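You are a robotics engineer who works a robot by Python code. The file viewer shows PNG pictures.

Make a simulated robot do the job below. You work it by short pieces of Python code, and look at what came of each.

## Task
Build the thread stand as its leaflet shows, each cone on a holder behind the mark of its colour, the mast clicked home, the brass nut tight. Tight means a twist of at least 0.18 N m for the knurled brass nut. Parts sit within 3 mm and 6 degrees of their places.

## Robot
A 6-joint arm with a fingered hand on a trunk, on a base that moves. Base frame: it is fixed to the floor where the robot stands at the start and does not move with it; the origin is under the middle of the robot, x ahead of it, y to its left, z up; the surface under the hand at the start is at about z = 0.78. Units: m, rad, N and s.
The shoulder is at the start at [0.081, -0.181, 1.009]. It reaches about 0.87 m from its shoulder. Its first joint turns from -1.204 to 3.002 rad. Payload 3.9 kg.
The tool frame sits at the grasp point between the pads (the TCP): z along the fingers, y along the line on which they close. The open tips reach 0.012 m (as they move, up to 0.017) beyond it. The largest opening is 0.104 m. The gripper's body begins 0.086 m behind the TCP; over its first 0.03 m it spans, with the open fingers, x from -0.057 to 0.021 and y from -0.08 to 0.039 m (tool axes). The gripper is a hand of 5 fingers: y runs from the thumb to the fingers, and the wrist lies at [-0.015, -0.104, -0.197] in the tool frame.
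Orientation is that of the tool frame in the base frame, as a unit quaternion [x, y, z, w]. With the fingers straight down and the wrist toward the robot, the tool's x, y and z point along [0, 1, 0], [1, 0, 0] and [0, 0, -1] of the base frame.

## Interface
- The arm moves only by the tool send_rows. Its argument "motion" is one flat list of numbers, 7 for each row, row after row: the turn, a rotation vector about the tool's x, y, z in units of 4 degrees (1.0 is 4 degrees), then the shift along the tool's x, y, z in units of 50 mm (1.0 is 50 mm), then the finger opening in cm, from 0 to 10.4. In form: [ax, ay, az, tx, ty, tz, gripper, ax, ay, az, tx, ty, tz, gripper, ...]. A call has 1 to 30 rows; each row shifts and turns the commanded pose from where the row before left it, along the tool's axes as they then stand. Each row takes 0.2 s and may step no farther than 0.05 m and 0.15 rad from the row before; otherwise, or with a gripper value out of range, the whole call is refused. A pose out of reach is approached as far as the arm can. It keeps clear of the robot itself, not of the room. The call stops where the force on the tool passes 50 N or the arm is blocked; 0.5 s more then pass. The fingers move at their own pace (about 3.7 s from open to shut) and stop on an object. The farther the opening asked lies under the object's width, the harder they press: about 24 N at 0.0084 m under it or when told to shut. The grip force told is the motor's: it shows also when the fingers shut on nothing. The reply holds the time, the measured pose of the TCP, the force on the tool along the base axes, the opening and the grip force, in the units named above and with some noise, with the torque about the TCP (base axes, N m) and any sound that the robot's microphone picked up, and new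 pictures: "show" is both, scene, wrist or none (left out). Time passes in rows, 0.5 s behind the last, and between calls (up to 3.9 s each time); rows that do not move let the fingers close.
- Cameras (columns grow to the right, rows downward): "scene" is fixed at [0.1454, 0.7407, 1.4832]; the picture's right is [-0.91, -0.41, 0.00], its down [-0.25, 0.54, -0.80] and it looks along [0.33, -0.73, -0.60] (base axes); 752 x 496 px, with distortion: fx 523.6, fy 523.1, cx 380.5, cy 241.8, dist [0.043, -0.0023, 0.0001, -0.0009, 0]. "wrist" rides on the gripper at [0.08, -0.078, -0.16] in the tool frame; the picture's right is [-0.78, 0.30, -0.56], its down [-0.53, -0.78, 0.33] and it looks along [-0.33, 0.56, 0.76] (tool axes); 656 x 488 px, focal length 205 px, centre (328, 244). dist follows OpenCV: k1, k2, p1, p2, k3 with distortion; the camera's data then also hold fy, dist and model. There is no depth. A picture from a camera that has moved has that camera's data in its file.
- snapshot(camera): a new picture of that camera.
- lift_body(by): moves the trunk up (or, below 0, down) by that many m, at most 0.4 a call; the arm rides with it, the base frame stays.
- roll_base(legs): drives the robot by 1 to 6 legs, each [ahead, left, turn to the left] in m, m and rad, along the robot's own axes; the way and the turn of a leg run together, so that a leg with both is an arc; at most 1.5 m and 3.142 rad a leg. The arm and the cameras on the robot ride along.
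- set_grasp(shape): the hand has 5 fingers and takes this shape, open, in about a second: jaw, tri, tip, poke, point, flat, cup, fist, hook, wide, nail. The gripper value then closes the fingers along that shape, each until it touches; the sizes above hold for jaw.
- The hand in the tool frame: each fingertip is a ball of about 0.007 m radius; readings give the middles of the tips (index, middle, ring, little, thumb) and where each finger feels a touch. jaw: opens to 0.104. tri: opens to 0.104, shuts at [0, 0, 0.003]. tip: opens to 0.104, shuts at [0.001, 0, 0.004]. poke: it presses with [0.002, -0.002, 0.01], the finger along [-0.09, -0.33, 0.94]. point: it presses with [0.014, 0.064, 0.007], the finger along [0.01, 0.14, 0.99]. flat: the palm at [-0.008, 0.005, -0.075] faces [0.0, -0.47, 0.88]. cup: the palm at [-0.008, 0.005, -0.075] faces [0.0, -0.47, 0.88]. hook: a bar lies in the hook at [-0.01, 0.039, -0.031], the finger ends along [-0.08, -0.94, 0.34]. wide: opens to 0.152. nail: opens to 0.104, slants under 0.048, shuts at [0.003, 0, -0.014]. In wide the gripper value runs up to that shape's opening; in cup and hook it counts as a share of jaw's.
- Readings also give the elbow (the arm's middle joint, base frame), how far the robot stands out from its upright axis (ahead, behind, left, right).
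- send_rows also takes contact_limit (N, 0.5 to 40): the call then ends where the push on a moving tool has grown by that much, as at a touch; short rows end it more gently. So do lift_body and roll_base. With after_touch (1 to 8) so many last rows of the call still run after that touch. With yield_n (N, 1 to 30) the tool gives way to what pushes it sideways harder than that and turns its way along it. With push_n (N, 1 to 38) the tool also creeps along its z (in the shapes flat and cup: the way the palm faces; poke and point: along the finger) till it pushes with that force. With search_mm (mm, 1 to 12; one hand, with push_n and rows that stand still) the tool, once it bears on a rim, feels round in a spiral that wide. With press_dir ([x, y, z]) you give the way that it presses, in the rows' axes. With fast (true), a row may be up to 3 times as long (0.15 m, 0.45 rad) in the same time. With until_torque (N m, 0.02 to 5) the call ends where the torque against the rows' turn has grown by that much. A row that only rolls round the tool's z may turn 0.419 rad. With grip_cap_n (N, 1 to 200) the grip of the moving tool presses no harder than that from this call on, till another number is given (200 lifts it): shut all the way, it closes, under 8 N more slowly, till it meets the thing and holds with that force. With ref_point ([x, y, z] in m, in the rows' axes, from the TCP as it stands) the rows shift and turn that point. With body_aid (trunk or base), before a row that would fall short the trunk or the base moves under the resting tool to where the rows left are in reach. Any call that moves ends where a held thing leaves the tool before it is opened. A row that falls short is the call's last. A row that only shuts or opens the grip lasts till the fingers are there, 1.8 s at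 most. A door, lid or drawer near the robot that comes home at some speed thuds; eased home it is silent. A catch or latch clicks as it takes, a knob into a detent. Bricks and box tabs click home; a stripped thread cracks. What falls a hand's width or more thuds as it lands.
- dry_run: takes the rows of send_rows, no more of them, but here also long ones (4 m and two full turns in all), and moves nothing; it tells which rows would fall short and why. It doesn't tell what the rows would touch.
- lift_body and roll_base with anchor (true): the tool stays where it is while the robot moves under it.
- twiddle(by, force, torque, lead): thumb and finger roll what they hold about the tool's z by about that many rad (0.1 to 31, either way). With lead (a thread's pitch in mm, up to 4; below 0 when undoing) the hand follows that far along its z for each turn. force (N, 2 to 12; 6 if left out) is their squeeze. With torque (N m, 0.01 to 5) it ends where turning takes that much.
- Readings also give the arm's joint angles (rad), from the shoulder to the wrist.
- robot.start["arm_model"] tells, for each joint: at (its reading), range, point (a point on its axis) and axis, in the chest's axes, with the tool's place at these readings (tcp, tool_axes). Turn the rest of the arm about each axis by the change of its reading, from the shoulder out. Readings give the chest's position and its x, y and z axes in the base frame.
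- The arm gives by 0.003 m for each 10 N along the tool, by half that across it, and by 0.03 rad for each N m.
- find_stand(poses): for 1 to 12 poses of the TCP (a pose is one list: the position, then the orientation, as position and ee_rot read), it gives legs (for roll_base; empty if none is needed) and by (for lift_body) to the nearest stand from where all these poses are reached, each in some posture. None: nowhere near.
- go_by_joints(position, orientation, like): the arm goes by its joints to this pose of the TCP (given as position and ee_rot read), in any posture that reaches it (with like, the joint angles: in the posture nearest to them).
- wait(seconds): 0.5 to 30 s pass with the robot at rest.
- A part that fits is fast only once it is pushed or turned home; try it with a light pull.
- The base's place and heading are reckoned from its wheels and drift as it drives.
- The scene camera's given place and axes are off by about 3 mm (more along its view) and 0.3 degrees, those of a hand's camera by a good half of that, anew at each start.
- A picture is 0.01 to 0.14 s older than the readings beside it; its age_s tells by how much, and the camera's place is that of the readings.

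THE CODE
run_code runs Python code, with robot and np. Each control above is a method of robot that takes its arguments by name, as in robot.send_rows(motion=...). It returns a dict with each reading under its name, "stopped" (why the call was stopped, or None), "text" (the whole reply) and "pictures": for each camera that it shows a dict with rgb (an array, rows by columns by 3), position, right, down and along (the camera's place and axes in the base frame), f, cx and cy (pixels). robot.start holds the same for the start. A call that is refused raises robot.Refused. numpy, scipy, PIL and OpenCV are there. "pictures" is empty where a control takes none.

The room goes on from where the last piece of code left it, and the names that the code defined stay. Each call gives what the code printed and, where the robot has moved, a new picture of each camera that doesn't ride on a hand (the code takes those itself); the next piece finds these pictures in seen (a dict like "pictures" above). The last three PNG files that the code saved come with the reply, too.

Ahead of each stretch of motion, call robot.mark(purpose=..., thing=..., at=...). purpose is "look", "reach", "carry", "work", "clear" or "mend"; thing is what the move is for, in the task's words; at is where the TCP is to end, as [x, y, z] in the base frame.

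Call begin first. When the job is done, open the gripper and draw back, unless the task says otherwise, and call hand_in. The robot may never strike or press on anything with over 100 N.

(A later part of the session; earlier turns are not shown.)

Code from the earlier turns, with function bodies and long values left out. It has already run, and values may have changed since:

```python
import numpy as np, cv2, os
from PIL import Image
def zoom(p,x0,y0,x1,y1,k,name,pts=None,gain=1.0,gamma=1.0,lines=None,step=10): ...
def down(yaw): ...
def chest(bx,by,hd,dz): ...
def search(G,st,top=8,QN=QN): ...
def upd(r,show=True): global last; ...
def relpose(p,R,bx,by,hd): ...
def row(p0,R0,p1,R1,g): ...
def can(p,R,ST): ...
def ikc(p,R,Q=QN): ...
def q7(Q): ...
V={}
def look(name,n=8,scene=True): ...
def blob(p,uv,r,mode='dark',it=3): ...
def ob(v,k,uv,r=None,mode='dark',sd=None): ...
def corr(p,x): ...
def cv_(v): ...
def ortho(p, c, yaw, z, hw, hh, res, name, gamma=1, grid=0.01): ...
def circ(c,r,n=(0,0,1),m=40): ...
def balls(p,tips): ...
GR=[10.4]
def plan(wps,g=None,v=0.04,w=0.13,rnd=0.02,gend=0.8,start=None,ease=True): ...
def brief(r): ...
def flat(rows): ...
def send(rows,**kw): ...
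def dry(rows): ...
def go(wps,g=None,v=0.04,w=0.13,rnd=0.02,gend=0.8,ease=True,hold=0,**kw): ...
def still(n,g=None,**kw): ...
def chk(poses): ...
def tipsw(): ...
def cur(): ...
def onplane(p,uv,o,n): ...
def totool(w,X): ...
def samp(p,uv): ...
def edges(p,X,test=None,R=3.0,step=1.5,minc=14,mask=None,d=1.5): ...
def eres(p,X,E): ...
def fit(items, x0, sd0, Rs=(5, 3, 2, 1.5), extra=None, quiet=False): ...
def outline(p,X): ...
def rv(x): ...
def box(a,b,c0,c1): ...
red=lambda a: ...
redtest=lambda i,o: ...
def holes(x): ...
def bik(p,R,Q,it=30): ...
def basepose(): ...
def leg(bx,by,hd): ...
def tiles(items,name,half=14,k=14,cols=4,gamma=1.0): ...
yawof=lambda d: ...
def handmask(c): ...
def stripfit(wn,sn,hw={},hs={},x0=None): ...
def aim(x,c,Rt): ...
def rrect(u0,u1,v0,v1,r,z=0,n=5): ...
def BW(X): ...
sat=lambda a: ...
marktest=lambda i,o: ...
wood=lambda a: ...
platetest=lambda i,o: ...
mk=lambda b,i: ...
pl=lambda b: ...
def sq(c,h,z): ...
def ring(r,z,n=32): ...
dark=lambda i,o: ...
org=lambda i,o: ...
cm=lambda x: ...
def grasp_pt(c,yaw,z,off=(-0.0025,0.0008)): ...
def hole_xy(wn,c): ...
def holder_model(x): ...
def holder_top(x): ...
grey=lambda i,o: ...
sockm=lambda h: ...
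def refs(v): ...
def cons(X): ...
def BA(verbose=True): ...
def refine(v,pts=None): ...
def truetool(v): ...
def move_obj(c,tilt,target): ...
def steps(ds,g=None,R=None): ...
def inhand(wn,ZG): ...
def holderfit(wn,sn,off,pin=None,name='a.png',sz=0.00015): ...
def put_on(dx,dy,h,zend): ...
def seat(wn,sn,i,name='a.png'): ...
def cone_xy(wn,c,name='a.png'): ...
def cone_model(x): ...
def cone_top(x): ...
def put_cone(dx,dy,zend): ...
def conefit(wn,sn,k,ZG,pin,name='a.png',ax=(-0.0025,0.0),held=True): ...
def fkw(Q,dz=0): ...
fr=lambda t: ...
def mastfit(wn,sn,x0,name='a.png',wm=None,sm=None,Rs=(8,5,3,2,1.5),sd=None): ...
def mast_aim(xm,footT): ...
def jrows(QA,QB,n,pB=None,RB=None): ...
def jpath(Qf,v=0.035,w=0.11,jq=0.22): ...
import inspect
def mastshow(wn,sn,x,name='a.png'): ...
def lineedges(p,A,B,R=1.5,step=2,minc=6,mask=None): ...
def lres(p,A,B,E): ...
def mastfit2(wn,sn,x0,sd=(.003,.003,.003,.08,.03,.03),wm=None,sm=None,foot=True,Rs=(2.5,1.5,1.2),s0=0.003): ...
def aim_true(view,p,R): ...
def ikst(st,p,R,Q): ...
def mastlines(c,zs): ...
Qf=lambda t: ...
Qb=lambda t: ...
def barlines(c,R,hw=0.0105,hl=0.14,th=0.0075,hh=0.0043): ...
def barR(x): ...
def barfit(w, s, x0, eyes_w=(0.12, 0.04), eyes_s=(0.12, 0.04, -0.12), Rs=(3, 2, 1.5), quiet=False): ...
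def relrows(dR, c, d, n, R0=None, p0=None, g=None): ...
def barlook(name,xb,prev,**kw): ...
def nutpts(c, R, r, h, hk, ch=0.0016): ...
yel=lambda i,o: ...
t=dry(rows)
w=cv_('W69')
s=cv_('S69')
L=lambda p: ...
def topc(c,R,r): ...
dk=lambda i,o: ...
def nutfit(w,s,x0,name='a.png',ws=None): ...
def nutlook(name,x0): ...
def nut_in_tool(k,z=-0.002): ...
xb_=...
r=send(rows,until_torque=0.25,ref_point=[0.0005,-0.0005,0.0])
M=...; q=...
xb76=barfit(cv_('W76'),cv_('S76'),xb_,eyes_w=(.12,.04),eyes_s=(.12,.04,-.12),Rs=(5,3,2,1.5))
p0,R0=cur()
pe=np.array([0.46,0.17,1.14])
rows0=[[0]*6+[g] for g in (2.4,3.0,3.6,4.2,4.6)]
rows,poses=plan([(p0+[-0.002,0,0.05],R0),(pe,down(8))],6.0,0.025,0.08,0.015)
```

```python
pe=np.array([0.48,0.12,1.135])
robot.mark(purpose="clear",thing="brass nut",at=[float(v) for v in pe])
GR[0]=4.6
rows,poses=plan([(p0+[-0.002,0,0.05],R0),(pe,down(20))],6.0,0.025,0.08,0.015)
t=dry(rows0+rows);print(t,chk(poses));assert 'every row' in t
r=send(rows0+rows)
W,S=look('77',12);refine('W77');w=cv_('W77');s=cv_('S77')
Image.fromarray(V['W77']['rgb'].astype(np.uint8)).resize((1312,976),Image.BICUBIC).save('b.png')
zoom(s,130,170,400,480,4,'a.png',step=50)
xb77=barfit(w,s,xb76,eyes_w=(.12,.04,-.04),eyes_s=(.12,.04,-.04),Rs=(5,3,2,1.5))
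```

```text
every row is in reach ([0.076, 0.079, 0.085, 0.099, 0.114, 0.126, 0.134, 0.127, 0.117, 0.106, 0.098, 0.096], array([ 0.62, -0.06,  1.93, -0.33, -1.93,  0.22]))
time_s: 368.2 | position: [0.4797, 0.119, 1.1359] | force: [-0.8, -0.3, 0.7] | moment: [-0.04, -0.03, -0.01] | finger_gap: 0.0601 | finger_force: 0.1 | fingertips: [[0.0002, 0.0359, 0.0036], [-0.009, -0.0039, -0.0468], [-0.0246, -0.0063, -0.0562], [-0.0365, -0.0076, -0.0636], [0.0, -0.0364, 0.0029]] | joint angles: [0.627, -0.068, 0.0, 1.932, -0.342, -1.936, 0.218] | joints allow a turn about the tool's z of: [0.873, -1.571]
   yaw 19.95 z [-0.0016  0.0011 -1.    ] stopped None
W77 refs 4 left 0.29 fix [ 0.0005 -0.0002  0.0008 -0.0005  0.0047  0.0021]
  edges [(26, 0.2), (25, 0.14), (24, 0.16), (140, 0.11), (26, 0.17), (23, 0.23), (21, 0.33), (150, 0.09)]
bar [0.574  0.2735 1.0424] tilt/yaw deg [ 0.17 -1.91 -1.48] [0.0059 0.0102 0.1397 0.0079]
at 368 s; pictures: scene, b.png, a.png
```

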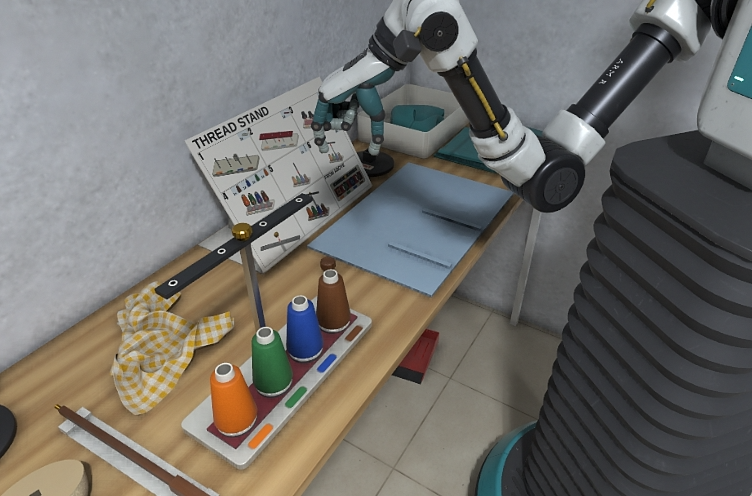

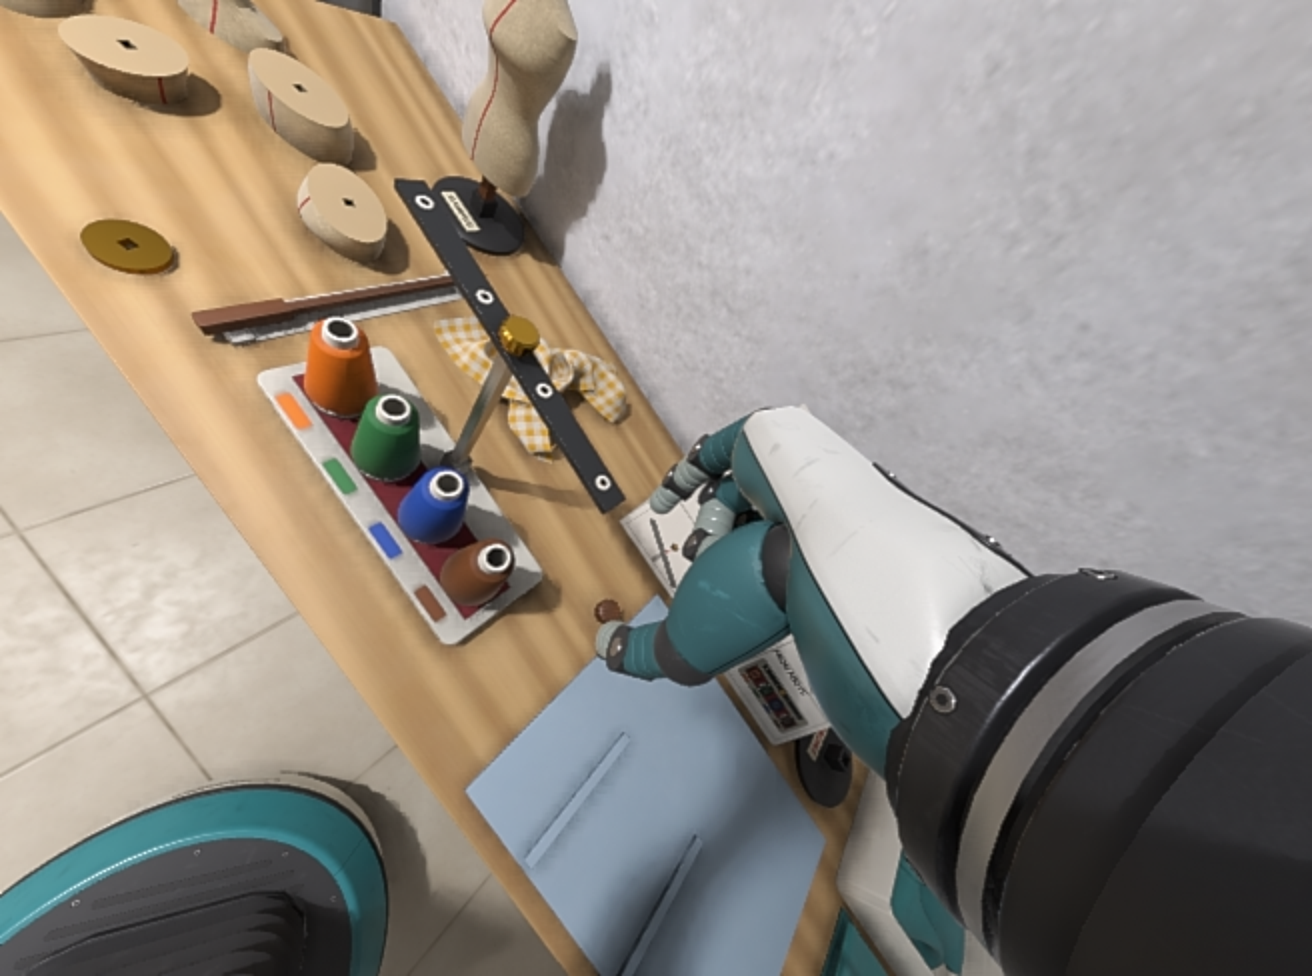

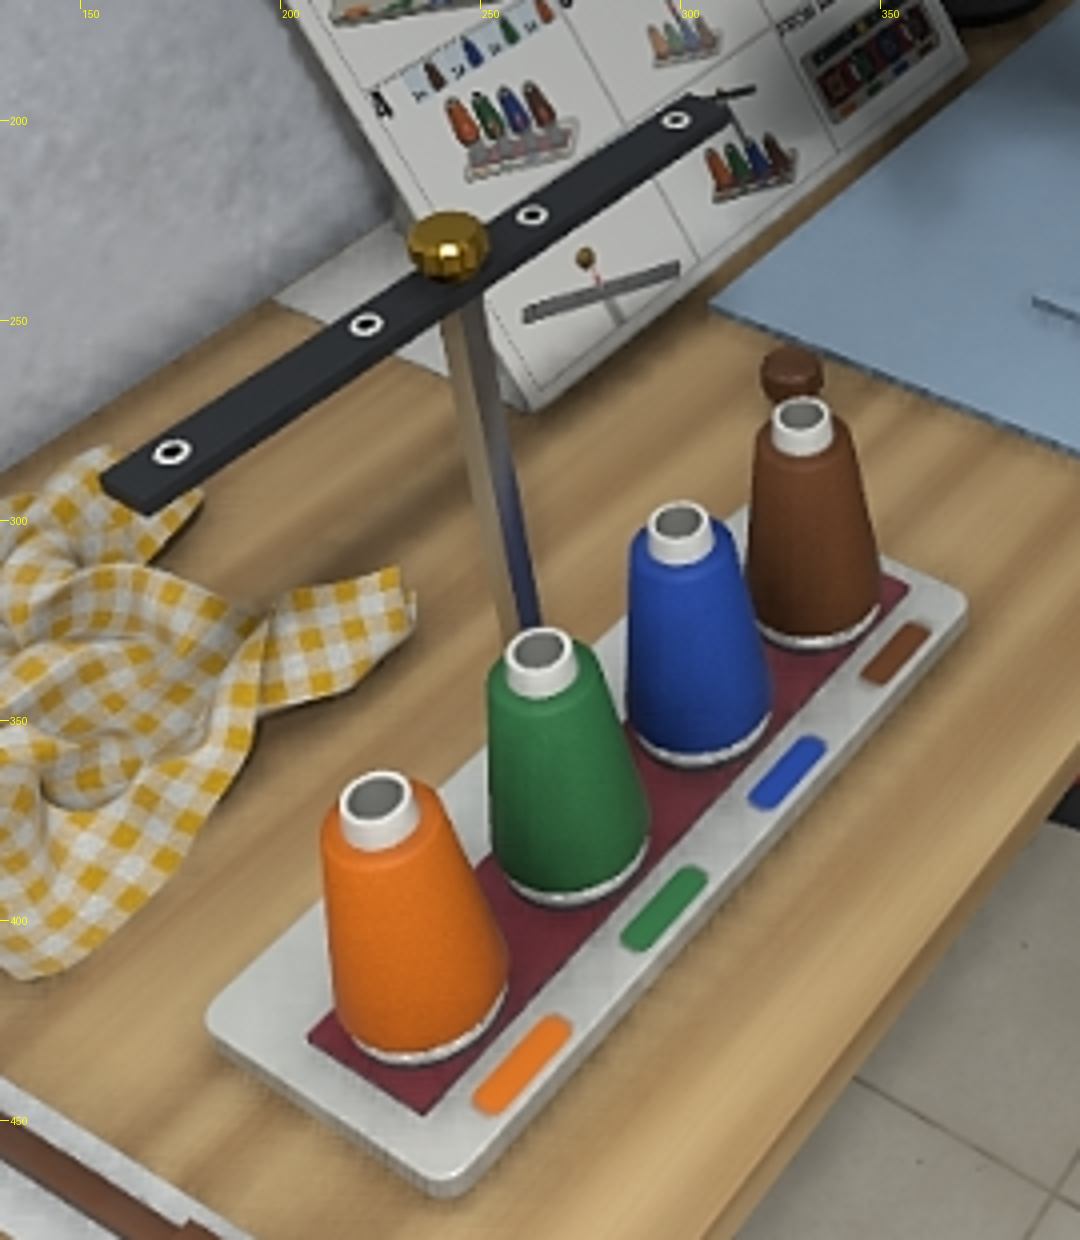

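```python
def shift(a,b,x,y,h=12):
    A=cv2.cvtColor(a.astype(np.uint8),cv2.COLOR_RGB2GRAY).astype(np.float32);B=cv2.cvtColor(b.astype(np.uint8),cv2.COLOR_RGB2GRAY).astype(np.float32)
    M=np.float32([[1,0,6],[0,1,6]]);c,M=cv2.findTransformECC(A[y-h:y+h,x-h:x+h],B[y-h-6:y+h+6,x-h-6:x+h+6],M,cv2.MOTION_TRANSLATION,(3,100,1e-6),None,1);return np.round(M[:,2]-6,2),round(c,3)
now=V['S77']['rgb'];st=robot.start['pictures']['scene']['rgb']
for n,(x,y) in dict(orange=(225,372),green=(265,337),blue=(300,302),brown=(330,276)).items(): print(n,shift(V['S57']['rgb'],now,x,y))
for n,(x,y) in dict(base_corner=(242,463),base_corner2=(368,322),leaflet=(215,145),cloth=(150,310),rod=(70,415),brownnut=(328,258)).items():
    try: print(n,shift(st,now,x,y,8))
    except Exception as e: print(n,'n/a')
Image.fromarray(np.concatenate([st,now],1).astype(np.uint8)).save('a.png')
```

```text
orange (array([-0.01,  0.02], dtype=float32), 0.999)
green (array([ 0.  , -0.01], dtype=float32), 1.0)
blue (array([ 0.01, -0.02], dtype=float32), 0.999)
brown (array([0.02, 0.  ], dtype=float32), 0.999)
base_corner (array([0.01, 0.09], dtype=float32), 0.999)
base_corner2 (array([ 0.17, -0.06], dtype=float32), 0.99)
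leaflet (array([-0.01, -0.01], dtype=float32), 1.0)
cloth (array([ 0.03, -0.03], dtype=float32), 0.997)
rod (array([-0.01, -0.01], dtype=float32), 1.0)
brownnut (array([-0.12, -0.3 ], dtype=float32), 0.841)
at 368 s; pictures: a.png
```

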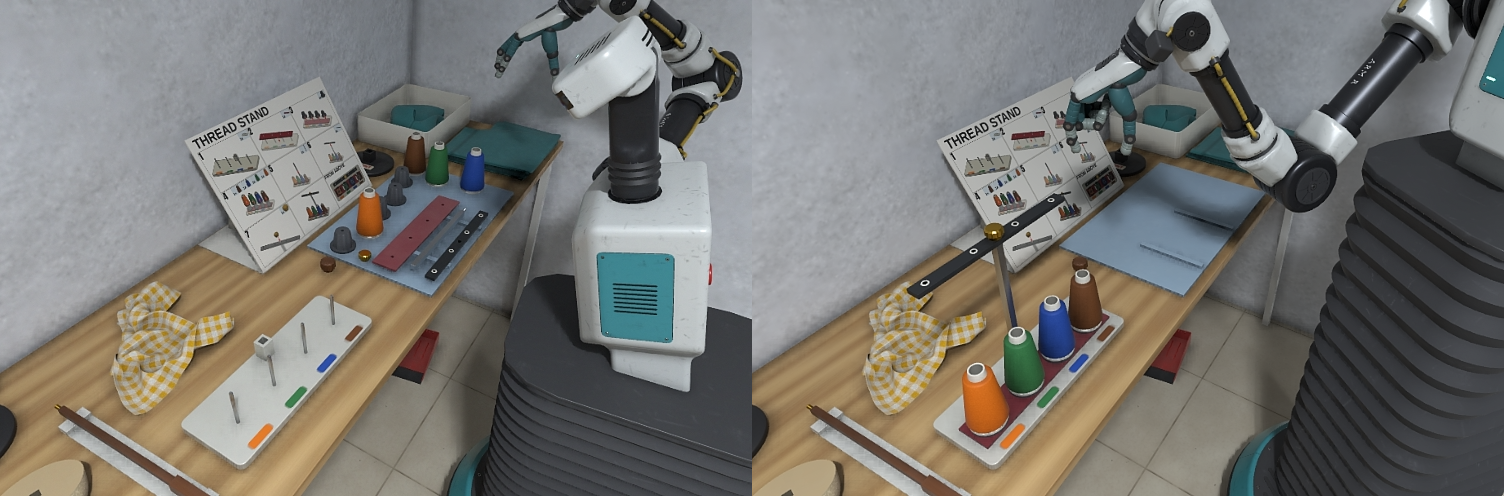

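Request:
hand_in()

```text
Handed in.
```

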